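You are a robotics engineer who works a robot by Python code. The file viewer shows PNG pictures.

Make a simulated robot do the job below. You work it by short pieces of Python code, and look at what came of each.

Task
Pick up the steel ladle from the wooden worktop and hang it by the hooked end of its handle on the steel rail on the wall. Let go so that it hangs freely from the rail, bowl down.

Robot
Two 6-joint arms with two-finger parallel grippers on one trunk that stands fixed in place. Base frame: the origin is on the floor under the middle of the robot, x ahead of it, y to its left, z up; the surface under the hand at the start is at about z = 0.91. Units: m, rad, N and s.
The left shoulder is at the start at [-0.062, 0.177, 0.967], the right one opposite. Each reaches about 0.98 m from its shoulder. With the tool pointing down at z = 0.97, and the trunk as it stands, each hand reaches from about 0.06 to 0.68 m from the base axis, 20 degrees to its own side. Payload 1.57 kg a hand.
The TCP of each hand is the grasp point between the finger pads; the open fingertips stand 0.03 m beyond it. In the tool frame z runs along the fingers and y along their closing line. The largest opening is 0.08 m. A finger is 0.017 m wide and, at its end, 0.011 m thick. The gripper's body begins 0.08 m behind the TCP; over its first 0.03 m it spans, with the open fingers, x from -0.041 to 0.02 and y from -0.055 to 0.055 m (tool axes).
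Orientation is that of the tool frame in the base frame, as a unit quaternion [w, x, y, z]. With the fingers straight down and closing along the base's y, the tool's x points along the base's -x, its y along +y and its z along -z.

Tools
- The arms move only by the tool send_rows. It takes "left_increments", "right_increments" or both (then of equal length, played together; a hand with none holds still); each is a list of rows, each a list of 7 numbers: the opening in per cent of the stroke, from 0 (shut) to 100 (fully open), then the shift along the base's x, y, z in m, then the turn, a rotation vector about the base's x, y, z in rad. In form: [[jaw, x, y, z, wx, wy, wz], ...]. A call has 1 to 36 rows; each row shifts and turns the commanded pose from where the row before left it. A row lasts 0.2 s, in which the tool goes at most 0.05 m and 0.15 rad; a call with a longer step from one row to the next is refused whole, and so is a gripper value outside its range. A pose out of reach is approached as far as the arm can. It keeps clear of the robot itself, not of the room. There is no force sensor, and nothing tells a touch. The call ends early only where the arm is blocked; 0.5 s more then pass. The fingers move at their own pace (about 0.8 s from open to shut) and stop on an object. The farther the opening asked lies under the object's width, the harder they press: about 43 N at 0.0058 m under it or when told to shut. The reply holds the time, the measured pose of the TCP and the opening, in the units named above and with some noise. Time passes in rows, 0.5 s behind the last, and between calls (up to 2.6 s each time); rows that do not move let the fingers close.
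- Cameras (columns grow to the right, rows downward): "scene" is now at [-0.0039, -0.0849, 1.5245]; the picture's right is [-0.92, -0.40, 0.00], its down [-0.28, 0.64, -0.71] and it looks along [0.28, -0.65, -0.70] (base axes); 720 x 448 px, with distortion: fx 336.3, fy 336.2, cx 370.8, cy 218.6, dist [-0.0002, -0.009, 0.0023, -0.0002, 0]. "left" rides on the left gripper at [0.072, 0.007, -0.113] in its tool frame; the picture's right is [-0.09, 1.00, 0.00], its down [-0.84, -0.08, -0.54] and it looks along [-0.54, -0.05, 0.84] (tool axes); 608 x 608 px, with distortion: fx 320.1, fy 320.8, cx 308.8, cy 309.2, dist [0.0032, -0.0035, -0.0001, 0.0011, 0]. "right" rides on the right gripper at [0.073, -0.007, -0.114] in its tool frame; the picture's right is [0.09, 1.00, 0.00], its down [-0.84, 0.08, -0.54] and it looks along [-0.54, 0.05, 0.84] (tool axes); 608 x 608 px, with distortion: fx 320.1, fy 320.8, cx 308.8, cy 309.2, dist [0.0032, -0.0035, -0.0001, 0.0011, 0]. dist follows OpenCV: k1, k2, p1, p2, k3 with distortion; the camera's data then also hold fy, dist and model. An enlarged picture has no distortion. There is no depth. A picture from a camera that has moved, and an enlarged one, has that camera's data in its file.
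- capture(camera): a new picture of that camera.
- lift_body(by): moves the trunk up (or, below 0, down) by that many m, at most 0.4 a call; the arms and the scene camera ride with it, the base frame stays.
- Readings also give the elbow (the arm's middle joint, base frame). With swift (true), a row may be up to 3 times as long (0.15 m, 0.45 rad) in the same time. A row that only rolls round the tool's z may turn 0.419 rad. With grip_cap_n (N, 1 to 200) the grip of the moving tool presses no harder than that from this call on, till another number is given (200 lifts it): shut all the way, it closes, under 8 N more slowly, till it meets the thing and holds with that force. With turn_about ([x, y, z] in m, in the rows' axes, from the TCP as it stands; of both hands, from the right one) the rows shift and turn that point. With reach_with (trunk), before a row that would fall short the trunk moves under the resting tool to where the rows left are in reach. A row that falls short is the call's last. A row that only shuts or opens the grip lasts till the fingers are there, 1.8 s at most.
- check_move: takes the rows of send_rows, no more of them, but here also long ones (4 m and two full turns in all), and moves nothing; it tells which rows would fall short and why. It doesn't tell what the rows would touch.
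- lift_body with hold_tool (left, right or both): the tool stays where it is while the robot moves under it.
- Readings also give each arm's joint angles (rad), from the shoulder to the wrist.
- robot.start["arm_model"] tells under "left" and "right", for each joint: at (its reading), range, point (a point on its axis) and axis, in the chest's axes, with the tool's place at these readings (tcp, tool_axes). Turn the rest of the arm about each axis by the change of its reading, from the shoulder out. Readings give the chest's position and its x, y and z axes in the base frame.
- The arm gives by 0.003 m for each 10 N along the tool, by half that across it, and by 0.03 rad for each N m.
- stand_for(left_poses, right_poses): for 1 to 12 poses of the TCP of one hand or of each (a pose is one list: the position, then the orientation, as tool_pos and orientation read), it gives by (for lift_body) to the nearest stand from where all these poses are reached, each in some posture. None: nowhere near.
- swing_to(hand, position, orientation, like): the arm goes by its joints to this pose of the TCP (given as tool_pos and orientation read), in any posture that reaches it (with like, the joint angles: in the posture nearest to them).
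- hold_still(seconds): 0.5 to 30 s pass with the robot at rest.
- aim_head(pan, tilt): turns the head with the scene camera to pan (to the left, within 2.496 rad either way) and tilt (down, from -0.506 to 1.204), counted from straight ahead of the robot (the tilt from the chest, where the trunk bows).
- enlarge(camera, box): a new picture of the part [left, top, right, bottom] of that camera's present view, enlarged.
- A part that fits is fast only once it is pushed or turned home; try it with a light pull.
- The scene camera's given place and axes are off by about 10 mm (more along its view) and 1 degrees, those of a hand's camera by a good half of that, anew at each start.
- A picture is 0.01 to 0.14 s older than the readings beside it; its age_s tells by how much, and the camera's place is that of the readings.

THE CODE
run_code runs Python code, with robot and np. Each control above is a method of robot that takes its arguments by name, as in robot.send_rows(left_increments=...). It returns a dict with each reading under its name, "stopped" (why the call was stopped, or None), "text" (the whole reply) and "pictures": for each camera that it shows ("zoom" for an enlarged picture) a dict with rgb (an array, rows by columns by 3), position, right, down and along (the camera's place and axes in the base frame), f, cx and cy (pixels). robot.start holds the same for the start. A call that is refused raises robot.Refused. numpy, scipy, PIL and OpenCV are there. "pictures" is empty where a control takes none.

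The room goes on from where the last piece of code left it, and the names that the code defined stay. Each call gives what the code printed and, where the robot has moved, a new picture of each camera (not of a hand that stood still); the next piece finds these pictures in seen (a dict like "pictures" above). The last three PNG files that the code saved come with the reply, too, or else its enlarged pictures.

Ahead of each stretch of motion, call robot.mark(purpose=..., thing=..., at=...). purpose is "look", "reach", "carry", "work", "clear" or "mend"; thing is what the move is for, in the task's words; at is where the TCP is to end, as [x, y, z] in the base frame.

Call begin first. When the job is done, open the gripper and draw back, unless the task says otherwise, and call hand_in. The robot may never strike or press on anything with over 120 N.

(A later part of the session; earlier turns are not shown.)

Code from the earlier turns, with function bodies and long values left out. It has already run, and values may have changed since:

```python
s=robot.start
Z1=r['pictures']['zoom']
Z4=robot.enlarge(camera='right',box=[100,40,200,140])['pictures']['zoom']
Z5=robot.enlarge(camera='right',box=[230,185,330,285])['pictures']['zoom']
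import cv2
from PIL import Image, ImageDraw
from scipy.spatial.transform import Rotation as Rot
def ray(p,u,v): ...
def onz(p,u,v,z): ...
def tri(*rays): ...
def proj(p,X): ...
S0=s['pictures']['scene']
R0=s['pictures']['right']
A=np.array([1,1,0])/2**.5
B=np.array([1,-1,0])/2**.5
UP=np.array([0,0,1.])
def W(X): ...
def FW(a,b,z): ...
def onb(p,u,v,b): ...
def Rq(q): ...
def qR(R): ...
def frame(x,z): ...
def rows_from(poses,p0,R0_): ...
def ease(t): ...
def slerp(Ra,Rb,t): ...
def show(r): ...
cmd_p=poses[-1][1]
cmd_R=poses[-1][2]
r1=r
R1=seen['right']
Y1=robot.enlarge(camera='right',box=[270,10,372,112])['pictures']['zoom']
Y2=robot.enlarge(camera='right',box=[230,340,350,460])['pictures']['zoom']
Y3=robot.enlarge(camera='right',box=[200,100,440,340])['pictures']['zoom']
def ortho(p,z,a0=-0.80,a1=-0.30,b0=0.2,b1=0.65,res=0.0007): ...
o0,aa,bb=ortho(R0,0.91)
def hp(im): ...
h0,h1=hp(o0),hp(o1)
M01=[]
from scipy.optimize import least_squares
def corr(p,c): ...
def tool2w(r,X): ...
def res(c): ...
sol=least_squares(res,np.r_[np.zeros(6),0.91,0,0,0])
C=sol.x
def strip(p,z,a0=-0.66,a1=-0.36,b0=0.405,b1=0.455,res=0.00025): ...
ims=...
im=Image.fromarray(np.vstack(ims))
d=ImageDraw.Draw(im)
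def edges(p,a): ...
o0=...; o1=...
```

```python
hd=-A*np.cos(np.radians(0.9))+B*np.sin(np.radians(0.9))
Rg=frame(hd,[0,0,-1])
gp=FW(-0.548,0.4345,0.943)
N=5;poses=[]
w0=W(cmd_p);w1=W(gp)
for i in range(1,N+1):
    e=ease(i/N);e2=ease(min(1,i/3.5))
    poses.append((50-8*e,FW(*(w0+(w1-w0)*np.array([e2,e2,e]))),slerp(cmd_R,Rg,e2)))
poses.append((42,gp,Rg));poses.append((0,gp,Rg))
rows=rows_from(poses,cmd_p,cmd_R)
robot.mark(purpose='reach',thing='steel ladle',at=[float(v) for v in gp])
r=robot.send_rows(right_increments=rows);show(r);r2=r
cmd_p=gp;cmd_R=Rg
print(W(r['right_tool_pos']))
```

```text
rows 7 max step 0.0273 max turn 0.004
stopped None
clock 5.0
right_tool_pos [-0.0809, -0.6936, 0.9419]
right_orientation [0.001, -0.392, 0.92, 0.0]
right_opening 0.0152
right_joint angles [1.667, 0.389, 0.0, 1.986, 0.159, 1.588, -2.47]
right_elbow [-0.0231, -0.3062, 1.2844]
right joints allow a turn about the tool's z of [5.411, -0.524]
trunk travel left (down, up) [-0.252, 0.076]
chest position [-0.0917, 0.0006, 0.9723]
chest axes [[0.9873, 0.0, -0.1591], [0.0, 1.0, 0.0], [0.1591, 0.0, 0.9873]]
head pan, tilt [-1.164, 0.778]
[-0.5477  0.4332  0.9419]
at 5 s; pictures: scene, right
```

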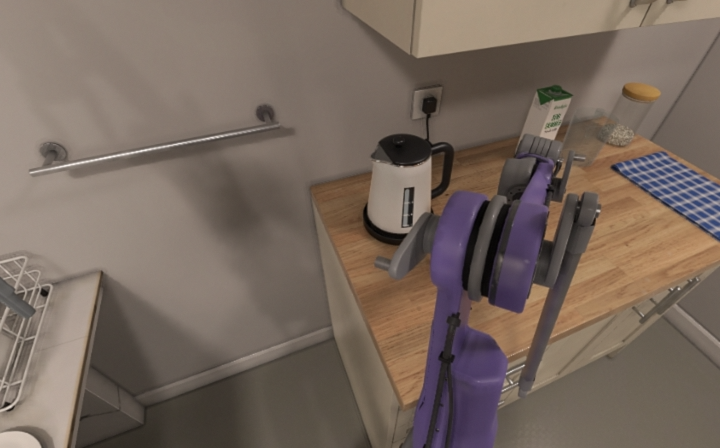

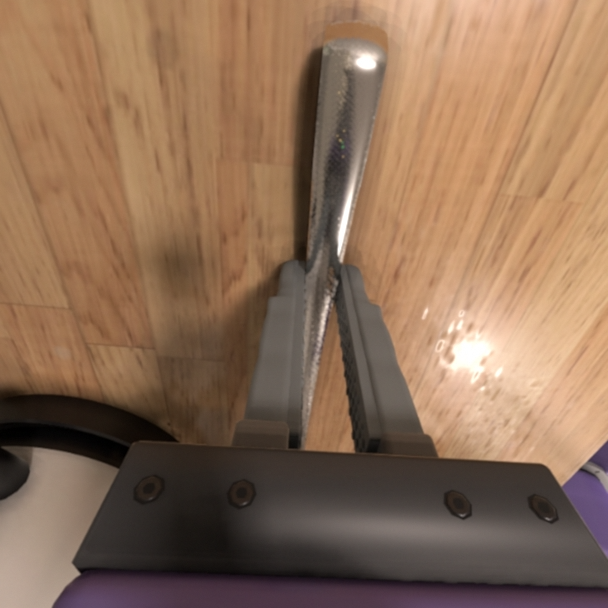

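```python
R2=seen['right'];S2=seen['scene']
G1=robot.enlarge(camera='right',box=[200,0,500,300])['pictures']['zoom']
def matches(Pa,Pb,Cc,z=0.9093,thr=0.75,a0=-0.80,a1=-0.30,b0=0.2,b1=0.65,res=0.0007,step=35):
    pa,pb=Pa,Pb
    oa,aa,bb=ortho(corr(Pa,Cc[0]),z,a0,a1,b0,b1,res);ob,_,_=ortho(corr(Pb,Cc[1]),z,a0,a1,b0,b1,res)
    ha,hb=hp(oa),hp(ob);out=[]
    for i in range(60,ha.shape[0]-60,step):
      for j in range(60,ha.shape[1]-60,step):
        c1=ob[i-30:i+30,j-30:j+30].astype(int);c0=oa[i-30:i+30,j-30:j+30].astype(int)
        if ((c1[...,0]-c1[...,2])<30).any() or ((c0[...,0]-c0[...,2])<30).any(): continue
        m=cv2.matchTemplate(ha[i-55:i+55,j-55:j+55],hb[i-30:i+30,j-30:j+30],cv2.TM_CCOEFF_NORMED)
        y,x=np.unravel_index(m.argmax(),m.shape)
        if m.max()<thr or min(x,y)<1 or max(x,y)>49: continue
        dx=(m[y,x-1]-m[y,x+1])/(2*(m[y,x-1]-2*m[y,x]+m[y,x+1]));dy=(m[y-1,x]-m[y+1,x])/(2*(m[y-1,x]-2*m[y,x]+m[y+1,x]))
        da=(x+dx-25)*res;db=(y+dy-25)*res
        out.append((proj(corr(Pa,Cc[0]),FW(aa[i,j]+da,bb[i,j]+db,z))[0],proj(corr(Pb,Cc[1]),FW(aa[i,j],bb[i,j],z))[0],da,db))
    return out
M12=matches(R1,R2,(C,C));print(len(M12),np.mean([m[2:] for m in M12],0),np.std([m[2:] for m in M12],0))
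# arm model
def ik(p,R,rd):
    Mc=np.array(rd['chest axes']).T;pc=np.array(rd['chest position'])
    Rt=Mc.T@R.as_matrix();w=Mc.T@(p-pc)-0.22*Rt[:,2]-np.array([0.03,-0.1766,0])
    phi=np.arctan2(w[1],w[0]);rr=np.hypot(w[0],w[1])-0.1;h=w[2];L1,L2=0.3432,0.3168
    D=np.hypot(rr,h);g=np.arctan2(rr,h)
    j2=g-np.arccos((L1**2+D*D-L2**2)/(2*L1*D));j4=g+np.arccos((L2**2+D*D-L1**2)/(2*L2*D))
    u=np.array([np.cos(phi),np.sin(phi),0]);l=np.array([-np.sin(phi),np.cos(phi),0]);z=Rt[:,2]
    j6=np.arccos(z@u);j5=np.arctan2(-(z@l),-z[2])
    inner=-(u-z*(z@u));inner/=np.linalg.norm(inner)
    j7=np.arctan2(np.cross(inner,Rt[:,0])@z,inner@Rt[:,0])
    el=pc+Mc@(np.array([0.03,-0.1766,0])+L1*(np.sin(j2)*u+np.cos(j2)*UP))
    return np.array([-phi,j2,j4,j5,j6,j7]),el
print(ik(np.array(r2['right_tool_pos']),Rq(r2['right_orientation']),r2),r2['right_joint angles'])
Tg=(np.array(r2['right_tool_pos']),Rq(r2['right_orientation']))
def w2t(X,T=Tg): return T[1].inv().apply(np.atleast_2d(X)-T[0])
lad={'hook':w2t(FW(-0.642,0.4355,0.923))[0],'junc':w2t(FW(-0.385,0.432,0.912))[0],'bowl':w2t(FW(-0.372,0.432,0.953))[0]}
print(lad)
from scipy.special import comb
def bez(P,t):
    P=np.array(P);n=len(P)-1
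    return sum(comb(n,i)*t**i*(1-t)**(n-i)*P[i] for i in range(n+1))
t=np.radians(3.5);Rh=frame(UP,B*np.cos(t)+UP*np.sin(t))
ctrl=[W(gp),[-0.548,0.43,1.10],[-0.45,0.36,1.17],[-0.15,0.36,1.20],[0.05,0.48,1.19],[0.05,0.62,1.16]]
def path(t): 
    return FW(*bez(ctrl,t)),slerp(Rg,Rh,ease(np.clip((t-0.08)/0.92,0,1)))
for t in np.linspace(0,1,16):
    p,R=path(t);j,el=ik(p,R,r2)
    hk=p+R.apply(lad['hook']);bw=p+R.apply(lad['bowl']);wr=p-0.22*R.apply([0,0,1])
    v=hk-S0['position'];v/=np.linalg.norm(v)
    print('%.2f'%t,'tcp',W(p).round(2),'hook',W(hk).round(2),'bowl',W(bw).round(2),'wrist',W(wr).round(2),'j',j.round(2),'view',R.inv().apply(v).round(2),proj(S0,hk)[0].round(),proj(S0,el)[0].round(),proj(S0,wr)[0].round())
```

```text
24 [0.0003 0.0007] [0.0003 0.0001]
(array([ 1.6669,  0.3904,  1.9885, -0.1608,  1.587 , -2.4712]), array([-0.024 , -0.306 ,  1.2829])) [1.667, 0.389, 0.0, 1.986, 0.159, 1.588, -2.47]
{'hook': array([ 0.0944, -0.0003,  0.0187]), 'junc': array([-0.1626, -0.002 ,  0.0302]), 'bowl': array([-0.1757, -0.0023, -0.0108])}
0.00 tcp [-0.55  0.43  0.94] hook [-0.64  0.44  0.92] bowl [-0.37  0.43  0.95] wrist [-0.55  0.43  1.16] j [ 1.67  0.39  1.98 -0.16  1.59 -2.46] view [ 0.64 -0.4   0.65] [533. 231.] [486. 257.] [537. 158.]
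0.07 tcp [-0.54  0.43  0.99] hook [-0.64  0.43  0.97] bowl [-0.37  0.43  1.  ] wrist [-0.54  0.43  1.21] j [ 1.68  0.33  1.85 -0.16  1.59 -2.48] view [ 0.66 -0.42  0.63] [540. 218.] [483. 267.] [546. 137.]
0.13 tcp [-0.53  0.42  1.03] hook [-0.62  0.43  1.02] bowl [-0.35  0.42  1.04] wrist [-0.53  0.42  1.25] j [ 1.69  0.25  1.74 -0.16  1.57 -2.5 ] view [ 0.67 -0.41  0.62] [544. 208.] [475. 285.] [551. 119.]
0.20 tcp [-0.5   0.41  1.07] hook [-0.6   0.42  1.05] bowl [-0.33  0.4   1.07] wrist [-0.49  0.4   1.29] j [ 1.69  0.13  1.65 -0.17  1.52 -2.53] view [ 0.66 -0.38  0.64] [543. 199.] [457. 320.] [551. 108.]
0.27 tcp [-0.47  0.41  1.1 ] hook [-0.56  0.42  1.09] bowl [-0.29  0.38  1.09] wrist [-0.44  0.38  1.31] j [ 1.67 -0.03  1.56 -0.19  1.42 -2.59] view [ 0.64 -0.32  0.7 ] [536. 190.] [427. 391.] [543. 104.]
0.33 tcp [-0.42  0.4   1.12] hook [-0.52  0.42  1.13] bowl [-0.25  0.36  1.09] wrist [-0.38  0.35  1.33] j [ 1.63 -0.22  1.47 -0.21  1.27 -2.65] view [ 0.58 -0.23  0.78] [522. 181.] [383. 521.] [526. 109.]
0.40 tcp [-0.37  0.4   1.14] hook [-0.46  0.43  1.16] bowl [-0.21  0.35  1.09] wrist [-0.31  0.31  1.34] j [ 1.56 -0.43  1.37 -0.24  1.1  -2.7 ] view [ 0.48 -0.13  0.87] [500. 171.] [344. 720.] [497. 128.]
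0.47 tcp [-0.31  0.4   1.16] hook [-0.39  0.44  1.19] bowl [-0.17  0.34  1.08] wrist [-0.24  0.28  1.33] j [ 1.41 -0.64  1.26 -0.22  0.89 -2.69] view [ 0.34 -0.04  0.94] [469. 162.] [369. 761.] [455. 162.]
0.53 tcp [-0.25  0.4   1.17] hook [-0.32  0.45  1.22] bowl [-0.13  0.34  1.06] wrist [-0.17  0.26  1.31] j [ 1.11 -0.81  1.17  0.03  0.66 -2.43] view [0.16 0.02 0.99] [430. 154.] [ 191. -672.] [403. 208.]
0.60 tcp [-0.19  0.42  1.18] hook [-0.24  0.46  1.24] bowl [-0.09  0.36  1.04] wrist [-0.11  0.24  1.29] j [ 0.65 -0.89  1.17  0.71  0.63 -1.77] view [-0.03  0.04  1.  ] [383. 147.] [  83. -282.] [348. 257.]
0.67 tcp [-0.13  0.44  1.18] hook [-0.17  0.48  1.26] bowl [-0.05  0.39  1.03] wrist [-0.06  0.24  1.26] j [ 0.28 -0.86  1.28  1.18  0.8  -1.4 ] view [-0.2   0.01  0.98] [331. 143.] [732. 610.] [298. 295.]
0.73 tcp [-0.07  0.46  1.18] hook [-0.1   0.5   1.27] bowl [-0.02  0.43  1.02] wrist [-0.02  0.25  1.23] j [ 0.11 -0.75  1.44  1.42  0.88 -1.32] view [-0.33 -0.05  0.94] [279. 140.] [811. 603.] [259. 316.]
0.80 tcp [-0.02  0.49  1.18] hook [-0.04  0.52  1.27] bowl [0.01 0.47 1.01] wrist [0.01 0.28 1.2 ] j [ 0.07 -0.6   1.61  1.58  0.84 -1.31] view [-0.42 -0.11  0.9 ] [233. 137.] [778. 560.] [232. 319.]
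0.87 tcp [0.02 0.53 1.18] hook [0.01 0.55 1.27] bowl [0.03 0.52 1.  ] wrist [0.03 0.31 1.18] j [ 0.09 -0.43  1.75  1.72  0.77 -1.29] view [-0.46 -0.16  0.87] [198. 134.] [698. 516.] [214. 310.]
0.93 tcp [0.04 0.57 1.17] hook [0.04 0.59 1.26] bowl [0.05 0.57 0.99] wrist [0.04 0.35 1.16] j [ 0.14 -0.27  1.85  1.82  0.69 -1.25] view [-0.48 -0.18  0.86] [178. 130.] [596. 466.] [205. 293.]
1.00 tcp [0.05 0.62 1.16] hook [0.05 0.63 1.26] bowl [0.05 0.62 0.98] wrist [0.05 0.4  1.15] j [ 0.2  -0.13  1.9   1.87  0.62 -1.21] view [-0.47 -0.18  0.86] [174. 123.] [505. 418.] [203. 273.]
at 5 s; pictures: 021_zoom.png
```

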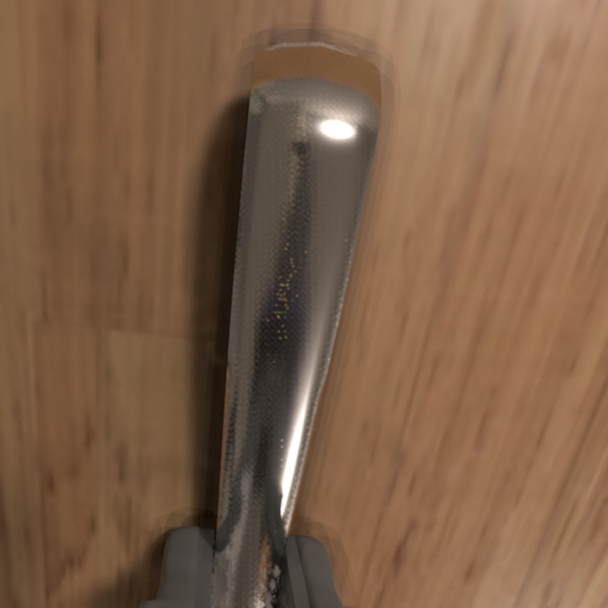

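```python
Mc=np.array(r2['chest axes']).T;pc=np.array(r2['chest position'])
def fk_w(wr,j5,j6,j7):
    w=Mc.T@(wr-pc)-np.array([0.03,-0.1766,0]);phi=np.arctan2(w[1],w[0])
    u=np.array([np.cos(phi),np.sin(phi),0]);l=np.array([-np.sin(phi),np.cos(phi),0])
    n=-np.cos(j5)*UP-np.sin(j5)*l
    z=np.cos(j6)*u+np.sin(j6)*n
    inner=-(u-z*(z@u));inner/=np.linalg.norm(inner)
    x=np.cos(j7)*inner+np.sin(j7)*np.cross(z,inner)
    R=frame(Mc@x,Mc@z)
    return wr+0.22*R.apply([0,0,1]),R
pre_h=FW(0.05,0.635,1.16)
ja,_=ik(gp,Rg,r2);jb,_=ik(pre_h,Rh,r2)
wa=W(gp-0.22*Rg.apply([0,0,1]));wb=W(pre_h-0.22*Rh.apply([0,0,1]))
cw=[wa,[-0.548,0.425,1.33],[-0.42,0.35,1.29],[-0.20,0.42,1.26],[-0.03,0.43,1.20],wb]
def path(t):
    e=ease(np.clip((t-0.06)/0.94,0,1));e6=ease(np.clip((t-0.3)/0.7,0,1))
    j=ja[3:]+(jb[3:]-ja[3:])*np.array([e,e6,e])
    return fk_w(FW(*bez(cw,t)),*j)
for t in np.linspace(0,1,16):
    p,R=path(t);j,el=ik(p,R,r2)
    hk=p+R.apply(lad['hook']);bw=p+R.apply(lad['bowl']);wr=p-0.22*R.apply([0,0,1])
    v=hk-S0['position'];v/=np.linalg.norm(v)
    print('%.2f'%t,'tcp',W(p).round(2),'hook',W(hk).round(2),'bowl',W(bw).round(2),'wrist',W(wr).round(2),'j',j.round(2),'view',R.inv().apply(v).round(2),proj(S0,hk)[0].round(),proj(S0,el)[0].round(),proj(S0,wr)[0].round())
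```

```text
0.00 tcp [-0.55  0.43  0.94] hook [-0.64  0.44  0.92] bowl [-0.37  0.43  0.95] wrist [-0.55  0.43  1.16] j [ 1.67  0.39  1.98 -0.16  1.59 -2.46] view [ 0.64 -0.4   0.65] [533. 231.] [486. 257.] [537. 158.]
0.07 tcp [-0.54  0.43  0.99] hook [-0.64  0.43  0.97] bowl [-0.37  0.43  1.  ] wrist [-0.54  0.43  1.21] j [ 1.68  0.33  1.85 -0.16  1.59 -2.46] view [ 0.65 -0.42  0.63] [540. 220.] [482. 268.] [545. 138.]
0.13 tcp [-0.53  0.42  1.02] hook [-0.63  0.41  1.01] bowl [-0.36  0.42  1.03] wrist [-0.53  0.42  1.24] j [ 1.68  0.25  1.77 -0.13  1.59 -2.45] view [ 0.64 -0.45  0.62] [547. 215.] [475. 283.] [548. 125.]
0.20 tcp [-0.52  0.39  1.04] hook [-0.61  0.39  1.03] bowl [-0.34  0.41  1.04] wrist [-0.5   0.41  1.26] j [ 1.67  0.17  1.72 -0.05  1.59 -2.4 ] view [ 0.61 -0.5   0.62] [555. 215.] [463. 305.] [544. 119.]
0.27 tcp [-0.5   0.37  1.06] hook [-0.59  0.35  1.06] bowl [-0.33  0.39  1.04] wrist [-0.47  0.41  1.27] j [ 1.64  0.08  1.69  0.08  1.59 -2.32] view [ 0.54 -0.56  0.63] [565. 219.] [447. 338.] [532. 119.]
0.33 tcp [-0.48  0.34  1.07] hook [-0.58  0.32  1.09] bowl [-0.31  0.36  1.03] wrist [-0.42  0.4   1.28] j [ 1.58 -0.02  1.67  0.24  1.58 -2.22] view [ 0.45 -0.62  0.64] [577. 222.] [430. 386.] [513. 123.]
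0.40 tcp [-0.47  0.32  1.09] hook [-0.56  0.31  1.12] bowl [-0.32  0.34  1.01] wrist [-0.38  0.4   1.28] j [ 1.5  -0.12  1.65  0.43  1.54 -2.1 ] view [ 0.32 -0.67  0.67] [587. 214.] [418. 450.] [486. 131.]
0.47 tcp [-0.47  0.33  1.12] hook [-0.55  0.32  1.17] bowl [-0.33  0.34  1.  ] wrist [-0.33  0.4   1.27] j [ 1.38 -0.21  1.63  0.65  1.45 -1.96] view [ 0.16 -0.67  0.72] [586. 192.] [421. 528.] [455. 141.]
0.53 tcp [-0.46  0.36  1.15] hook [-0.52  0.37  1.22] bowl [-0.35  0.36  1.  ] wrist [-0.27  0.4   1.26] j [ 1.23 -0.29  1.62  0.87  1.34 -1.82] view [ 0.01 -0.64  0.77] [565. 157.] [447. 605.] [419. 154.]
0.60 tcp [-0.42  0.42  1.17] hook [-0.47  0.43  1.26] bowl [-0.36  0.41  1.01] wrist [-0.22  0.41  1.25] j [ 1.06 -0.33  1.63  1.1   1.2  -1.68] view [-0.14 -0.56  0.82] [519. 119.] [496. 653.] [381. 168.]
0.67 tcp [-0.36  0.5   1.2 ] hook [-0.39  0.51  1.29] bowl [-0.32  0.48  1.02] wrist [-0.16  0.41  1.23] j [ 0.87 -0.34  1.64  1.31  1.05 -1.55] view [-0.25 -0.47  0.85] [455.  90.] [547. 650.] [344. 183.]
0.73 tcp [-0.27  0.56  1.21] hook [-0.29  0.58  1.3 ] bowl [-0.25  0.56  1.03] wrist [-0.11  0.42  1.22] j [ 0.7  -0.32  1.68  1.5   0.91 -1.43] view [-0.33 -0.37  0.87] [382.  76.] [575. 604.] [307. 199.]
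0.80 tcp [-0.17  0.61  1.21] hook [-0.18  0.62  1.3 ] bowl [-0.16  0.61  1.03] wrist [-0.06  0.42  1.2 ] j [ 0.54 -0.28  1.73  1.66  0.78 -1.33] view [-0.39 -0.29  0.88] [313.  75.] [572. 540.] [274. 215.]
0.87 tcp [-0.08  0.63  1.2 ] hook [-0.08  0.64  1.29] bowl [-0.08  0.63  1.02] wrist [-0.02  0.42  1.18] j [ 0.41 -0.22  1.79  1.78  0.68 -1.26] view [-0.42 -0.22  0.88] [252.  86.] [547. 480.] [245. 232.]
0.93 tcp [-0.    0.64  1.18] hook [-0.    0.65  1.27] bowl [-0.    0.64  1.  ] wrist [0.02 0.42 1.16] j [ 0.31 -0.15  1.84  1.86  0.62 -1.21] view [-0.44 -0.19  0.88] [205. 101.] [515. 436.] [221. 248.]
1.00 tcp [0.05 0.64 1.16] hook [0.05 0.65 1.26] bowl [0.05 0.63 0.98] wrist [0.05 0.42 1.15] j [ 0.23 -0.1   1.9   1.88  0.6  -1.19] view [-0.46 -0.17  0.87] [174. 119.] [484. 406.] [202. 265.]
at 5 s; pictures: none, as the robot has not moved
```

```python
ctrl=[W(gp),[-0.548,0.43,1.11],[-0.47,0.38,1.12],[-0.20,0.35,1.17],[-0.03,0.47,1.18],W(pre_h)]
def ori(th,ps):
    return Rot.from_rotvec(UP*ps)*Rg*Rot.from_rotvec([0,th,0])
yaw_end=np.radians(90-0.9)
print((ori(np.radians(93.5),yaw_end)*Rh.inv()).magnitude())
def path(t):
    e=ease(np.clip((t-0.10)/0.85,0,1));e2=ease(np.clip((t-0.35)/0.65,0,1))
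    return FW(*bez(ctrl,t)),ori(np.radians(93.5)*e,yaw_end*e2)
def kclear(X,r):
    w=W(X);return max(np.hypot(w[0]+0.355,w[1]-0.59)-0.09,w[2]-1.14)-r
for t in np.linspace(0,1,21):
    p,R=path(t);j,el=ik(p,R,r2)
    hk=p+R.apply(lad['hook']);bw=p+R.apply(lad['bowl']);wr=p-0.22*R.apply([0,0,1])
    v=hk-S0['position'];v/=np.linalg.norm(v)
    print('%.2f'%t,'tcp',W(p).round(2),'hook',W(hk).round(2),'bowl',W(bw).round(2),'wrist',W(wr).round(2),'j',j.round(2),'kettle %.2f'%min(kclear(bw,.045),kclear(p,.04)),'view',R.inv().apply(v).round(2),proj(S0,hk)[0].round(),proj(S0,el)[0].round(),proj(S0,wr)[0].round())
N=24
poses=[(0,)+path(i/N) for i in range(1,N+1)]
rows=rows_from(poses,cmd_p,cmd_R)
print(robot.check_move(right_increments=rows)['text'])
```

```text
2.789400827296864e-16
0.00 tcp [-0.55  0.43  0.94] hook [-0.64  0.44  0.92] bowl [-0.37  0.43  0.95] wrist [-0.55  0.43  1.16] j [ 1.67  0.39  1.98 -0.16  1.59 -2.46] kettle 0.02 view [ 0.64 -0.4   0.65] [533. 231.] [486. 257.] [537. 158.]
0.05 tcp [-0.55  0.43  0.98] hook [-0.64  0.43  0.96] bowl [-0.37  0.43  0.99] wrist [-0.55  0.43  1.2 ] j [ 1.68  0.35  1.88 -0.16  1.59 -2.48] kettle 0.02 view [ 0.66 -0.41  0.63] [539. 221.] [484. 264.] [544. 141.]
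0.10 tcp [-0.54  0.43  1.01] hook [-0.63  0.43  0.99] bowl [-0.36  0.43  1.02] wrist [-0.54  0.43  1.23] j [ 1.68  0.3   1.79 -0.16  1.59 -2.48] kettle 0.03 view [ 0.67 -0.42  0.61] [542. 213.] [480. 273.] [549. 127.]
0.15 tcp [-0.53  0.42  1.04] hook [-0.62  0.43  1.02] bowl [-0.35  0.42  1.05] wrist [-0.52  0.42  1.26] j [ 1.68  0.25  1.72 -0.15  1.58 -2.48] kettle 0.03 view [ 0.67 -0.43  0.61] [544. 207.] [474. 285.] [550. 116.]
0.20 tcp [-0.51  0.42  1.06] hook [-0.61  0.42  1.05] bowl [-0.33  0.42  1.06] wrist [-0.5   0.42  1.28] j [ 1.67  0.17  1.66 -0.12  1.54 -2.47] kettle 0.04 view [ 0.65 -0.44  0.63] [545. 201.] [462. 306.] [545. 108.]
0.25 tcp [-0.49  0.41  1.08] hook [-0.58  0.41  1.07] bowl [-0.31  0.41  1.07] wrist [-0.46  0.41  1.3 ] j [ 1.63  0.07  1.61 -0.08  1.49 -2.43] kettle 0.05 view [ 0.6  -0.45  0.66] [543. 197.] [446. 340.] [532. 103.]
0.30 tcp [-0.46  0.41  1.1 ] hook [-0.56  0.41  1.1 ] bowl [-0.29  0.41  1.07] wrist [-0.42  0.41  1.31] j [ 1.57 -0.04  1.56 -0.01  1.42 -2.36] kettle 0.06 view [ 0.54 -0.46  0.71] [538. 192.] [428. 393.] [512. 101.]
0.35 tcp [-0.43  0.4   1.11] hook [-0.53  0.4   1.12] bowl [-0.26  0.4   1.06] wrist [-0.36  0.4   1.32] j [ 1.48 -0.15  1.51  0.09  1.35 -2.25] kettle 0.07 view [ 0.45 -0.48  0.75] [531. 188.] [416. 473.] [482. 104.]
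0.40 tcp [-0.39  0.4   1.12] hook [-0.49  0.4   1.14] bowl [-0.23  0.4   1.05] wrist [-0.3   0.4   1.32] j [ 1.34 -0.27  1.46  0.23  1.29 -2.11] kettle 0.06 view [ 0.34 -0.49  0.8 ] [519. 182.] [424. 582.] [444. 113.]
0.45 tcp [-0.36  0.4   1.13] hook [-0.44  0.41  1.17] bowl [-0.21  0.39  1.04] wrist [-0.23  0.39  1.31] j [ 1.17 -0.38  1.42  0.4   1.25 -1.95] kettle 0.06 view [ 0.23 -0.49  0.84] [500. 176.] [473. 705.] [402. 130.]
0.50 tcp [-0.32  0.4   1.14] hook [-0.4   0.42  1.19] bowl [-0.18  0.38  1.03] wrist [-0.17  0.37  1.3 ] j [ 0.95 -0.48  1.39  0.59  1.25 -1.79] kettle 0.06 view [ 0.12 -0.48  0.87] [476. 169.] [562. 772.] [357. 155.]
0.55 tcp [-0.27  0.41  1.15] hook [-0.34  0.43  1.21] bowl [-0.16  0.37  1.02] wrist [-0.11  0.35  1.29] j [ 0.7  -0.55  1.39  0.79  1.28 -1.65] kettle 0.07 view [ 0.   -0.46  0.89] [445. 161.] [647. 738.] [315. 189.]
0.60 tcp [-0.23  0.42  1.15] hook [-0.28  0.45  1.23] bowl [-0.14  0.37  1.01] wrist [-0.06  0.32  1.26] j [ 0.47 -0.6   1.41  0.98  1.32 -1.55] kettle 0.08 view [-0.11 -0.43  0.9 ] [410. 155.] [723. 691.] [280. 229.]
0.65 tcp [-0.19  0.43  1.16] hook [-0.23  0.46  1.24] bowl [-0.13  0.38  1.  ] wrist [-0.03  0.3   1.24] j [ 0.27 -0.63  1.46  1.16  1.34 -1.5 ] kettle 0.10 view [-0.22 -0.39  0.89] [372. 150.] [775. 643.] [255. 268.]
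0.70 tcp [-0.14  0.45  1.16] hook [-0.17  0.48  1.25] bowl [-0.11  0.41  1.  ] wrist [-0.01  0.28  1.22] j [ 0.14 -0.63  1.53  1.32  1.29 -1.48] kettle 0.13 view [-0.32 -0.36  0.88] [333. 146.] [788. 598.] [242. 299.]
0.75 tcp [-0.1   0.47  1.17] hook [-0.12  0.5   1.26] bowl [-0.08  0.44  0.99] wrist [0.   0.28 1.2 ] j [ 0.09 -0.61  1.61  1.46  1.18 -1.46] kettle 0.15 view [-0.39 -0.32  0.87] [295. 143.] [782. 571.] [237. 317.]
0.80 tcp [-0.06  0.49  1.17] hook [-0.07  0.52  1.26] bowl [-0.06  0.48  0.99] wrist [0.01 0.29 1.18] j [ 0.09 -0.55  1.69  1.58  1.02 -1.42] kettle 0.18 view [-0.45 -0.27  0.85] [261. 140.] [762. 559.] [236. 320.]
0.85 tcp [-0.03  0.52  1.17] hook [-0.03  0.54  1.26] bowl [-0.03  0.52  0.99] wrist [0.01 0.31 1.17] j [ 0.13 -0.47  1.77  1.7   0.86 -1.36] kettle 0.20 view [-0.48 -0.22  0.85] [231. 136.] [719. 543.] [233. 312.]
0.90 tcp [0.   0.56 1.17] hook [0.   0.57 1.26] bowl [0.   0.56 0.99] wrist [0.02 0.34 1.16] j [ 0.17 -0.35  1.84  1.8   0.73 -1.28] kettle 0.23 view [-0.49 -0.19  0.85] [207. 131.] [650. 509.] [226. 298.]
0.95 tcp [0.03 0.59 1.16] hook [0.03 0.61 1.26] bowl [0.03 0.6  0.99] wrist [0.03 0.38 1.15] j [ 0.21 -0.23  1.88  1.86  0.64 -1.22] kettle 0.25 view [-0.48 -0.17  0.86] [188. 125.] [565. 458.] [216. 281.]
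1.00 tcp [0.05 0.63 1.16] hook [0.05 0.65 1.26] bowl [0.05 0.63 0.98] wrist [0.05 0.42 1.15] j [ 0.23 -0.1   1.9   1.88  0.6  -1.19] kettle 0.27 view [-0.46 -0.17  0.87] [174. 119.] [484. 406.] [202. 265.]
rows 24 max step 0.0383 max turn 0.192
right hand would fall short: row 11, 12, 13, 14, 15, 16, 17, 18, 19, 20, 21, 22, 23, 24 (row 11: the arm would meet the robot's body; short by 0.031 m and 0.122 rad; another posture of the arm reaches the last pose; with reach_with the robot looks for a place from which the rows are in reach)
at 5 s; pictures: scene
```

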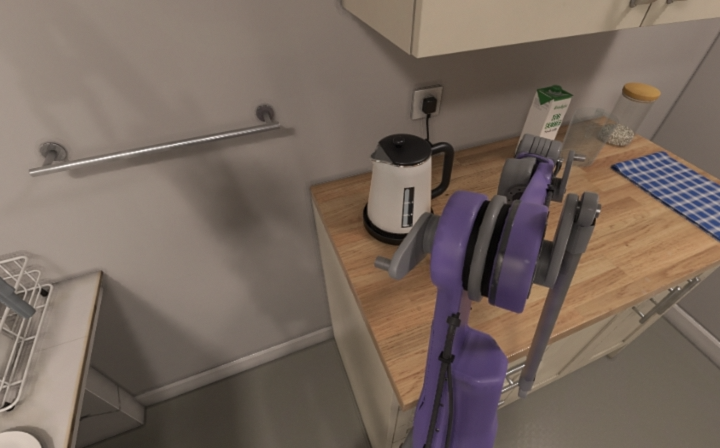

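```python
from scipy.optimize import minimize
TS=np.linspace(0,1,25)
def mkpath(x):
    c=np.vstack([np.r_[W(gp),0,0],np.r_[W(gp)[0],W(gp)[1]-0.003,x[0],0,0],x[1:16].reshape(3,5),np.r_[W(pre_h),np.radians(93.5),yaw_end]])
    def f(t):
        v=bez(c,t);return FW(*v[:3]),ori(v[3],v[4])
    return f
def boxd(w,lo,hi):
    d=np.maximum(np.maximum(np.array(lo)-w,w-np.array(hi)),0);return np.linalg.norm(d)
def clear(p,R):
    pts=[(p+R.apply(lad['hook']),0.015),(p+R.apply(lad['bowl']),0.045),(p+R.apply(lad['junc']),0.005),(p+R.apply([0,0,0.01]),0.025),(p+R.apply([0,0,-0.11]),0.065),(p+R.apply([0.073,0,-0.114]),0.035),(p+R.apply([0,0,-0.22]),0.075)]
    k=min(kclear(X,r_) for X,r_ in pts)
    tb=min(boxd(W(X),[-2,0.19,0],[-0.175,1,0.91])-r_ for X,r_ in pts)
    cb=min(boxd(W(X),[-2,0.505,1.35],[-0.30,1,2.2])-r_ for X,r_ in pts)
    lh=min(boxd(W(X),[0.18,0.22,1.19],[0.33,0.41,1.55])-r_ for X,r_ in pts)
    rl=min(boxd(W(X),[-0.13,0.735,1.14],[0.34,0.81,1.17])-r_ for X,r_ in pts)
    return k,tb,cb,lh,rl
def resid(x,j2min):
    f=mkpath(x);P=[f(t) for t in TS];out=[]
    J=np.array([ik(p,R,r2)[0] for p,R in P]);X=np.array([p for p,R in P])
    out+=list((np.diff(X,axis=0)*3).ravel())+list((np.diff(J,axis=0)*0.7).ravel())+list((np.diff(J,2,axis=0)*3).ravel())+list((np.diff(X,2,axis=0)*10).ravel())
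    for t,(p,R),j in zip(TS,P,J):
        k,tb,cb,lh,rl=clear(p,R)
        out+=[20*max(0,min(0.06,0.022+0.15*t)-k),20*max(0,min(0.06,0.5*t-0.003)-tb),20*max(0,0.05-cb),20*max(0,0.06-lh),20*max(0,0.06-rl),6*max(0,j2min-j[1])]
    return np.nan_to_num(np.array(out),nan=5)
x0=np.r_[1.06, -0.40,0.42,1.05,0.1,0, -0.2,0.42,1.1,0.7,0.1, -0.05,0.55,1.15,1.4,0.9]
for j2min in (-0.28,):
    so=least_squares(resid,x0,args=(j2min,),max_nfev=60);xs=so.x
    path=mkpath(xs)
    for t in np.linspace(0,1,16):
        p,R=path(t);j,el=ik(p,R,r2)
        hk=p+R.apply(lad['hook']);bw=p+R.apply(lad['bowl']);wr=p-0.22*R.apply([0,0,1])
        v=hk-S0['position'];v/=np.linalg.norm(v)
        print('%.2f'%t,'tcp',W(p).round(2),'bowl',W(bw).round(2),'wrist',W(wr).round(2),'j',j.round(2),np.round(clear(p,R),2),'view',R.inv().apply(v).round(2),proj(S0,hk)[0].round(),proj(S0,wr)[0].round())
    N=28
    poses=[(0,)+path(i/N) for i in range(1,N+1)]
    rows=rows_from(poses,cmd_p,cmd_R)
    print(robot.check_move(right_increments=rows)['text'])
```

```text
0.00 tcp [-0.55  0.43  0.94] bowl [-0.37  0.43  0.95] wrist [-0.55  0.43  1.16] j [ 1.67  0.39  1.98 -0.16  1.59 -2.46] [ 0.02 -0.    0.12  0.56  0.38] view [ 0.64 -0.4   0.65] [533. 231.] [537. 158.]
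0.07 tcp [-0.53  0.42  0.98] bowl [-0.35  0.43  1.  ] wrist [-0.54  0.42  1.2 ] j [ 1.68  0.31  1.89 -0.18  1.61 -2.45] [0.03 0.03 0.09 0.52 0.36] view [ 0.65 -0.42  0.63] [535. 226.] [542. 145.]
0.13 tcp [-0.48  0.41  1.01] bowl [-0.31  0.42  1.04] wrist [-0.5   0.41  1.23] j [ 1.68  0.18  1.81 -0.22  1.65 -2.41] [0.04 0.06 0.08 0.47 0.33] view [ 0.66 -0.45  0.6 ] [529. 230.] [542. 137.]
0.20 tcp [-0.42  0.39  1.04] bowl [-0.25  0.4   1.08] wrist [-0.46  0.39  1.26] j [ 1.65  0.03  1.75 -0.27  1.7  -2.35] [0.06 0.08 0.08 0.4  0.31] view [ 0.66 -0.47  0.58] [515. 238.] [533. 135.]
0.27 tcp [-0.36  0.38  1.06] bowl [-0.19  0.39  1.1 ] wrist [-0.41  0.38  1.27] j [ 1.59 -0.11  1.68 -0.32  1.72 -2.29] [0.06 0.09 0.08 0.33 0.3 ] view [ 0.65 -0.48  0.59] [492. 247.] [511. 138.]
0.33 tcp [-0.29  0.38  1.06] bowl [-0.13  0.39  1.11] wrist [-0.35  0.38  1.28] j [ 1.47 -0.23  1.62 -0.35  1.7  -2.22] [0.06 0.1  0.07 0.27 0.3 ] view [ 0.62 -0.49  0.61] [463. 253.] [477. 142.]
0.40 tcp [-0.24  0.39  1.06] bowl [-0.07  0.38  1.11] wrist [-0.29  0.39  1.28] j [ 1.29 -0.29  1.58 -0.34  1.65 -2.14] [0.06 0.1  0.06 0.22 0.3 ] view [ 0.58 -0.49  0.65] [432. 254.] [431. 145.]
0.47 tcp [-0.19  0.41  1.06] bowl [-0.02  0.38  1.09] wrist [-0.22  0.42  1.27] j [ 1.07 -0.3   1.55 -0.27  1.56 -2.05] [0.05 0.1  0.07 0.18 0.26] view [ 0.53 -0.49  0.69] [402. 248.] [380. 147.]
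0.53 tcp [-0.15  0.44  1.05] bowl [0.02 0.38 1.06] wrist [-0.15  0.44  1.27] j [ 0.84 -0.27  1.54 -0.13  1.47 -1.98] [0.06 0.1  0.11 0.16 0.23] view [ 0.46 -0.5   0.73] [375. 236.] [327. 151.]
0.60 tcp [-0.12  0.47  1.05] bowl [0.04 0.39 1.03] wrist [-0.08  0.45  1.26] j [ 0.64 -0.22  1.54  0.07  1.38 -1.93] [0.06 0.11 0.16 0.17 0.2 ] view [ 0.38 -0.49  0.78] [349. 219.] [276. 160.]
0.67 tcp [-0.09  0.51  1.05] bowl [0.04 0.4  0.99] wrist [-0.02  0.45  1.25] j [ 0.47 -0.19  1.56  0.33  1.28 -1.88] [0.09 0.13 0.22 0.13 0.17] view [ 0.28 -0.47  0.84] [323. 200.] [232. 179.]
0.73 tcp [-0.07  0.54  1.06] bowl [0.02 0.43 0.96] wrist [0.02 0.43 1.23] j [ 0.33 -0.19  1.62  0.62  1.17 -1.82] [0.13 0.15 0.25 0.09 0.12] view [ 0.13 -0.43  0.89] [297. 180.] [204. 208.]
0.80 tcp [-0.05  0.57  1.09] bowl [0.01 0.47 0.94] wrist [0.04 0.4  1.21] j [ 0.24 -0.21  1.7   0.94  1.05 -1.74] [0.17 0.14 0.28 0.06 0.09] view [-0.04 -0.38  0.92] [269. 161.] [194. 239.]
0.87 tcp [-0.02  0.59  1.11] bowl [0.   0.53 0.95] wrist [0.05 0.39 1.18] j [ 0.2  -0.21  1.79  1.27  0.9  -1.62] [0.22 0.14 0.29 0.06 0.09] view [-0.22 -0.32  0.92] [239. 144.] [197. 263.]
0.93 tcp [0.01 0.61 1.14] bowl [0.02 0.59 0.97] wrist [0.05 0.39 1.16] j [ 0.2  -0.17  1.86  1.59  0.75 -1.43] [0.24 0.15 0.31 0.06 0.09] view [-0.38 -0.25  0.89] [207. 129.] [202. 271.]
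1.00 tcp [0.05 0.63 1.16] bowl [0.05 0.63 0.98] wrist [0.05 0.42 1.15] j [ 0.23 -0.1   1.9   1.88  0.6  -1.19] [0.26 0.19 0.34 0.06 0.07] view [-0.46 -0.17  0.87] [174. 119.] [202. 265.]
rows 28 max step 0.0368 max turn 0.182
every row is in reach
at 5 s; pictures: scene
```

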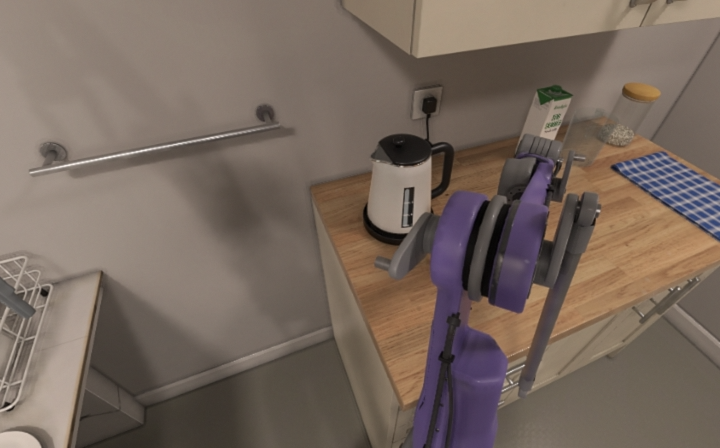

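```python
def mkpath2(x):
    c=np.vstack([np.r_[W(gp),0,0],np.r_[W(gp)[0],W(gp)[1]-0.003,x[0],0,0],x[1:16].reshape(3,5),np.r_[W(pre_h),np.radians(93.5),yaw_end]])
    def f(t):
        v=bez(c,t);return FW(*v[:3]),ori(max(0,v[3]),max(0,v[4]))
    return f
path=mkpath2(xs)
def retime(f,t0,t1,vp=0.04,vr=0.125,ramp=3.0):
    ts=np.linspace(t0,t1,300);P=[f(t) for t in ts]
    ds=[np.hypot(np.linalg.norm(b[0]-a[0])/vp,(b[1]*a[1].inv()).magnitude()/vr) for a,b in zip(P,P[1:])]
    S=np.r_[0,np.cumsum(ds)];n=int(np.ceil(S[-1]+ramp))
    tt=np.linspace(0,n,n*20+1);v=np.minimum(1,np.minimum(tt,n-tt)/ramp);u=np.cumsum(v);u/=u[-1]
    return [float(np.interp(u[i*20]*S[-1],S,ts)) for i in range(1,n+1)]
T1=0.62
ts=retime(path,0,T1)
poses=[(0,)+path(t) for t in ts]
print(np.min([clear(p,R) for _,p,R in poses[3:]],0),min(ik(p,R,r2)[0][1] for _,p,R in poses))
rows=rows_from(poses,cmd_p,cmd_R)
ck=robot.check_move(right_increments=rows)['text'];print(ck)
if 'every row is in reach' in ck:
    robot.mark(purpose='carry',thing='steel ladle',at=[float(v) for v in FW(0.05,0.715,1.065)])
    r=robot.send_rows(right_increments=rows);show(r);r3=r
    cmd_p,cmd_R=poses[-1][1:]
```

```text
[0.0468 0.067  0.0678 0.1629 0.1925] -0.36489380819554706
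rows 19 max step 0.0393 max turn 0.108
right hand would fall short: row 10, 11, 12 (row 10: the arm would meet the robot's body; short by 0.031 m and 0.0 rad; another posture of the arm reaches the last pose; with reach_with the robot looks for a place from which the rows are in reach)
at 5 s; pictures: scene
```

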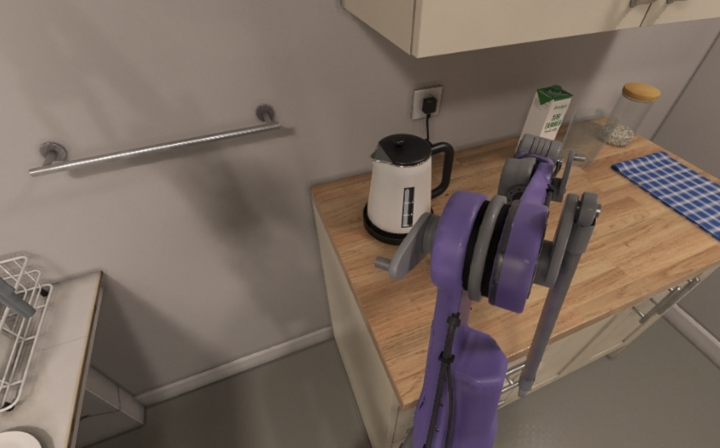

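```python
path=mkpath(xs)
ts=retime(path,0,T1)
poses=[(0,)+path(t) for t in ts]
print(np.min([clear(p,R) for _,p,R in poses[3:]],0),min(ik(p,R,r2)[0][1] for _,p,R in poses))
rows=rows_from(poses,cmd_p,cmd_R)
ck=robot.check_move(right_increments=rows)['text'];print(ck)
if 'every row is in reach' in ck:
    robot.mark(purpose='carry',thing='steel ladle',at=[float(v) for v in FW(0.05,0.715,1.065)])
    r=robot.send_rows(right_increments=rows);show(r);r3=r
    cmd_p,cmd_R=poses[-1][1:]
```

```text
[0.0399 0.0584 0.0575 0.1623 0.1925] -0.3028023447659647
rows 20 max step 0.038 max turn 0.107
every row is in reach
stopped None
clock 9.3
right_tool_pos [0.2631, -0.419, 1.0467]
right_orientation [-0.097, -0.627, 0.769, -0.079]
right_opening 0.0152
right_joint angles [0.585, -0.215, 0.0, 1.55, -0.147, 1.347, -1.916]
right_elbow [-0.0684, -0.136, 1.3099]
right joints allow a turn about the tool's z of [4.887, -1.047]
trunk travel left (down, up) [-0.252, 0.076]
chest position [-0.0917, 0.0006, 0.9723]
chest axes [[0.9872, 0.0, -0.1592], [0.0, 1.0, 0.0], [0.1592, 0.0, 0.9872]]
head pan, tilt [-1.164, 0.778]
at 9 s; pictures: scene, right
```

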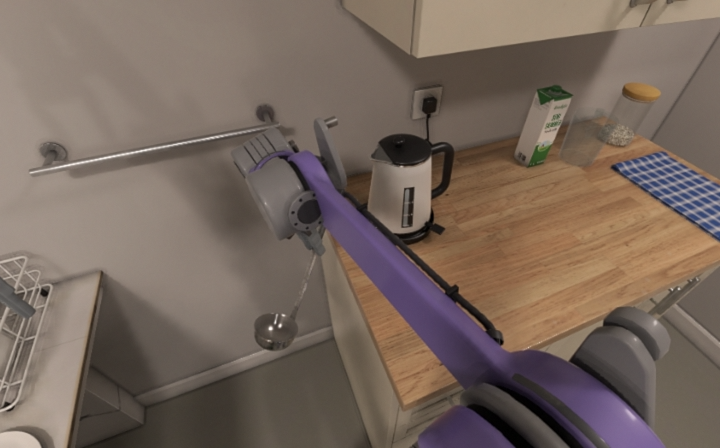

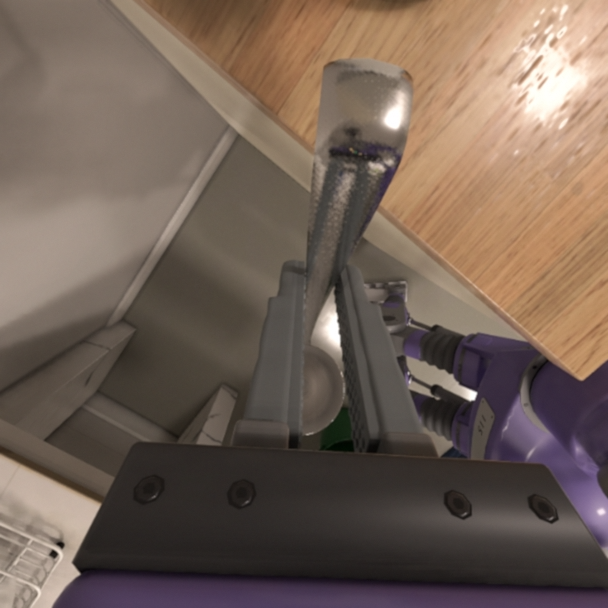

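```python
R3=seen['right'];S3=seen['scene']
H1=robot.enlarge(camera='right',box=[220,30,480,290])['pictures']['zoom']
H2=robot.enlarge(camera='right',box=[250,320,380,450])['pictures']['zoom']
H3=robot.enlarge(camera='scene',box=[200,210,424,356])['pictures']['zoom']
T3=(np.array(r3['right_tool_pos']),Rq(r3['right_orientation']))
print(W(T3[0]),W(cmd_p),T3[1].apply([0,0,1]))
```

```text
[-0.1102  0.4823  1.0467] [-0.1087  0.4846  1.0476] [-0.0501 -0.2431 -0.9687]
at 9 s; pictures: 031_zoom.png, 032_zoom.png, 033_zoom.png
```

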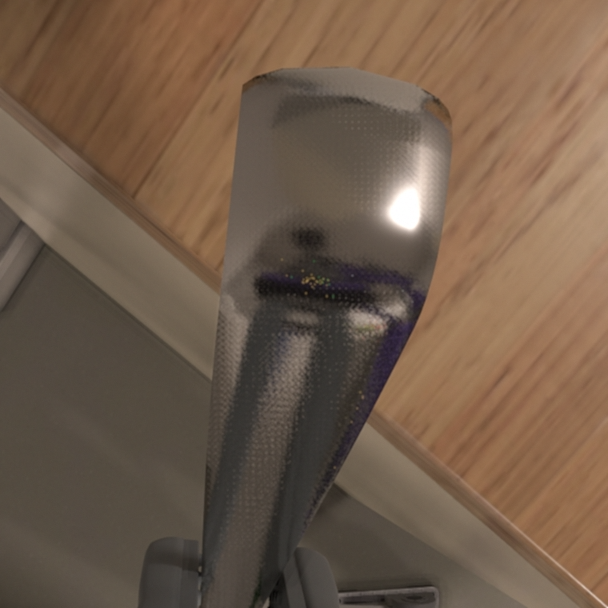

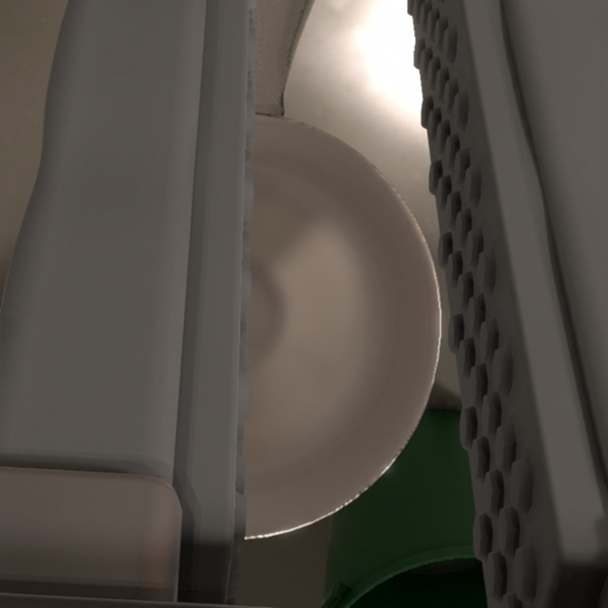

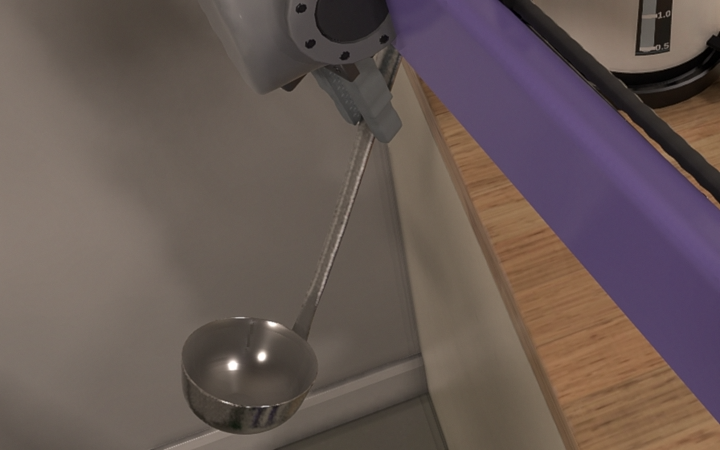

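```python
# rim circle on the table
rimZ5=[(318,248),(360,222),(400,207),(425,212),(437,240),(432,275),(410,325),(375,375),(330,423),(280,462),(230,485),(195,490),(178,470),(182,435),(205,380),(240,328),(285,278)]
rimY2=[(200,168),(245,156),(310,155),(380,169),(440,201),(490,255),(519,320),(527,375),(517,435),(485,497),(430,547)]
def circ(c,n,r_,k=720):
    n=n/np.linalg.norm(n);e1=np.cross(n,[0.3,0.5,0.81]);e1/=np.linalg.norm(e1);e2=np.cross(n,e1)
    th=np.linspace(0,2*np.pi,k,endpoint=False)[:,None]
    return c+r_*(np.cos(th)*e1+np.sin(th)*e2)
def dcurve(uv,pts):
    out=[]
    for q in np.array(pts,float):
        d=np.linalg.norm(uv-q,axis=1);i=d.argmin();tv=uv[(i+1)%len(uv)]-uv[i-1];tv/=np.linalg.norm(tv)
        out.append(tv[0]*(q-uv[i])[1]-tv[1]*(q-uv[i])[0])
    return np.array(out)
def rr_(x):
    n=-A*np.cos(x[3])+UP*np.sin(x[3])+B*x[4]
    X=circ(FW(*x[:3]),n,x[5])
    return np.r_[dcurve(proj(corr(Z5,C),X),rimZ5),dcurve(proj(corr(Y2,C),X),rimY2)]
so=least_squares(rr_,[-0.378,0.432,0.95,0.1,0,0.04],x_scale=[.001,.001,.001,.02,.02,.001]);rim=so.x;print(rim,np.sqrt(np.mean(so.fun**2)))
print('junction',W(tri(ray(corr(Z5,C),301,262),ray(corr(Y2,C),313,154))[0]))
print('hook end views',W(onz(corr(Y1,C),330,47,0.923)),W(onz(corr(G1,C),318,42,0.923)),W(tri(ray(corr(Y1,C),330,47),ray(corr(G1,C),318,42))[0]))
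Xj,e=tri(ray(corr(H2,C),262,114),ray(H3,300,335));print('junction now',w2t(Xj,T3),e)
o,d=ray(corr(H2,C),262,114)
for L in np.arange(0.24,0.31,0.01): 
    q=w2t(o+L*d,T3)[0];print(L,q,np.hypot(q[0],q[2]-0.018),np.degrees(np.arctan2(q[2]-0.018,-q[0])))
```

```text
[-0.3758  0.4329  0.9532  0.1621  0.0223  0.0421] 1.2900114004229961
junction [-0.3829  0.4313  0.9119]
hook end views [-0.6434  0.4357  0.923 ] [-0.6435  0.4317  0.923 ] [-0.6344  0.4369  0.9763]
junction now [[-0.1165  0.0027  0.1184]] [0.00027386182973985167, 0.00027386182973981004]
0.24 [-0.0787 -0.0004  0.0714] 0.09507134372369426 34.15607400483869
0.25 [-0.085   0.      0.0791] 0.10467061952600126 35.741799008561166
0.26 [-0.0912  0.0005  0.0869] 0.11433657580024562 37.060284063391094
0.27 [-0.0975  0.001   0.0947] 0.12405362678589457 38.17273149213052
0.28 [-0.1038  0.0015  0.1024] 0.13381064177031293 39.12326331112922
0.29000000000000004 [-0.1101  0.002   0.1102] 0.14359947479873428 39.94440522217738
0.30000000000000004 [-0.1164  0.0024  0.118 ] 0.15341403538529952 40.66061496086758
0.31000000000000005 [-0.1227  0.0029  0.1257] 0.16324968337847345 41.29061150466758
at 9 s; pictures: none, as the robot has not moved
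```

```python
v=bez(np.vstack([np.r_[W(gp),0,0],np.r_[W(gp)[0],W(gp)[1]-0.003,xs[0],0,0],xs[1:16].reshape(3,5),np.r_[W(pre_h),np.radians(93.5),yaw_end]]),T1)
print(v,np.degrees(v[3:]))
lad={'hook':np.array([0.075,0,-0.038]),'junc':np.array([-0.122,0.003,0.124]),'bowl':np.array([-0.158,0.003,0.10])}
end=np.r_[0.03,0.625,1.125,np.radians(58),yaw_end]
mid=(v+end)/2+np.array([0.02,-0.015,0,0,0])
def path2(t):
    q=bez([v,mid,end],t);return FW(*q[:3]),ori(q[3],q[4])
ts=retime(path2,0,1)
poses=[(0,)+path2(t) for t in ts]
for _,p,R in poses[::2]: print(W(p).round(3),W(p+R.apply(lad['bowl'])).round(3),W(p+R.apply(lad['hook'])).round(3),ik(p,R,r3)[0].round(2),np.round(clear(p,R),2))
rows=rows_from(poses,cmd_p,cmd_R)
ck=robot.check_move(right_increments=rows)['text'];print(ck)
if 'every row is in reach' in ck:
    robot.mark(purpose='carry',thing='steel ladle',at=[float(q) for q in FW(0.03,0.73,1.08)])
    r=robot.send_rows(right_increments=rows);show(r);r4=r
    cmd_p,cmd_R=poses[-1][1:]
```

```text
[-0.1087  0.4846  1.0476  0.2465  0.5639] [14.1252 32.3119]
[-0.106  0.486  1.049] [-0.002  0.412  0.912] [-0.158  0.521  1.105] [ 0.57 -0.21  1.54  0.16  1.34 -1.92] [0.1  0.12 0.19 0.17 0.19]
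[-0.087  0.499  1.057] [-0.001  0.422  0.91 ] [-0.131  0.536  1.118] [ 0.49 -0.2   1.53  0.25  1.3  -1.92] [0.13 0.13 0.21 0.14 0.18]
[-0.06   0.519  1.07 ] [-0.001  0.444  0.909] [-0.092  0.557  1.138] [ 0.39 -0.19  1.51  0.38  1.23 -1.94] [0.16 0.13 0.24 0.1  0.16]
[-0.035  0.542  1.083] [0.    0.476 0.912] [-0.056  0.576  1.157] [ 0.32 -0.18  1.51  0.5   1.13 -1.98] [0.19 0.13 0.26 0.08 0.14]
[-0.013  0.565  1.096] [0.003 0.516 0.916] [-0.024  0.594  1.174] [ 0.28 -0.18  1.53  0.6   1.   -2.03] [0.23 0.13 0.28 0.07 0.13]
[0.008 0.591 1.109] [0.011 0.563 0.924] [0.004 0.611 1.19 ] [ 0.28 -0.17  1.55  0.67  0.84 -2.1 ] [0.23 0.14 0.29 0.06 0.11]
[0.025 0.616 1.121] [0.022 0.609 0.934] [0.024 0.627 1.204] [ 0.3  -0.16  1.58  0.7   0.66 -2.18] [0.23 0.15 0.28 0.07 0.09]
[0.03  0.625 1.125] [0.027 0.626 0.938] [0.03  0.633 1.209] [ 0.32 -0.16  1.59  0.7   0.59 -2.22] [0.23 0.16 0.28 0.08 0.08]
rows 15 max step 0.0181 max turn 0.105
every row is in reach
stopped None
clock 12.7
right_tool_pos [0.463, -0.42, 1.124]
right_orientation [0.185, 0.808, -0.335, 0.449]
right_opening 0.0152
right_joint angles [0.312, -0.159, 0.0, 1.592, -0.707, 0.595, -2.215]
right_elbow [-0.0575, -0.1604, 1.3108]
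right joints allow a turn about the tool's z of [5.236, -0.698]
trunk travel left (down, up) [-0.252, 0.076]
chest position [-0.0917, 0.0005, 0.9723]
chest axes [[0.9872, 0.0, -0.1592], [0.0, 1.0, 0.0001], [0.1592, -0.0001, 0.9872]]
head pan, tilt [-1.164, 0.778]
at 13 s; pictures: scene, right
```

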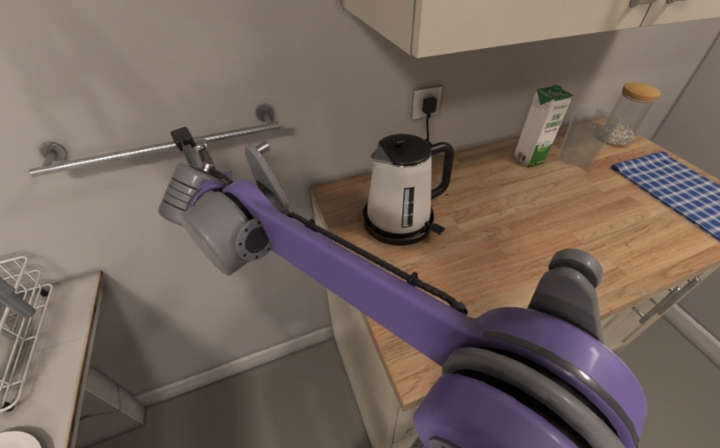

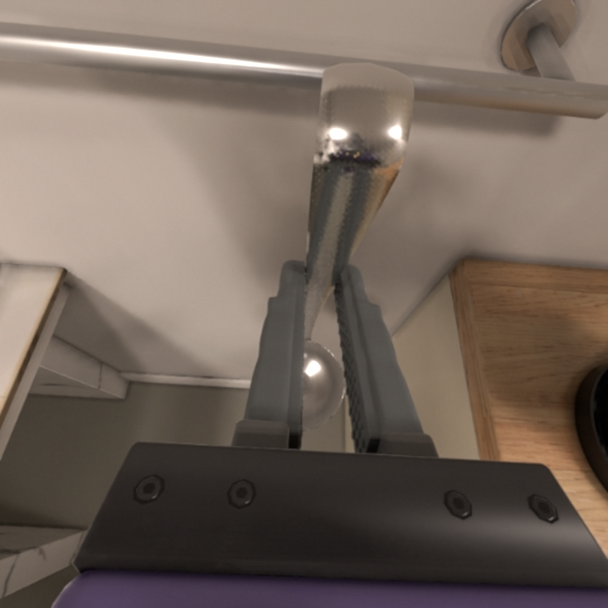

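```python
R4=seen['right'];S4=seen['scene']
T4=(np.array(r4['right_tool_pos']),Rq(r4['right_orientation']))
K1=robot.enlarge(camera='right',box=[220,30,480,290])['pictures']['zoom']
K2=robot.enlarge(camera='right',box=[250,320,380,450])['pictures']['zoom']
K3=robot.enlarge(camera='right',box=[478,0,608,130])['pictures']['zoom']
print(W(T4[0]),W(corr(K3,C)['position']))
```

```text
[0.0304 0.6244 1.124 ] [0.0422 0.5641 1.2454]
at 13 s; pictures: 037_zoom.png, 038_zoom.png, 039_zoom.png
```

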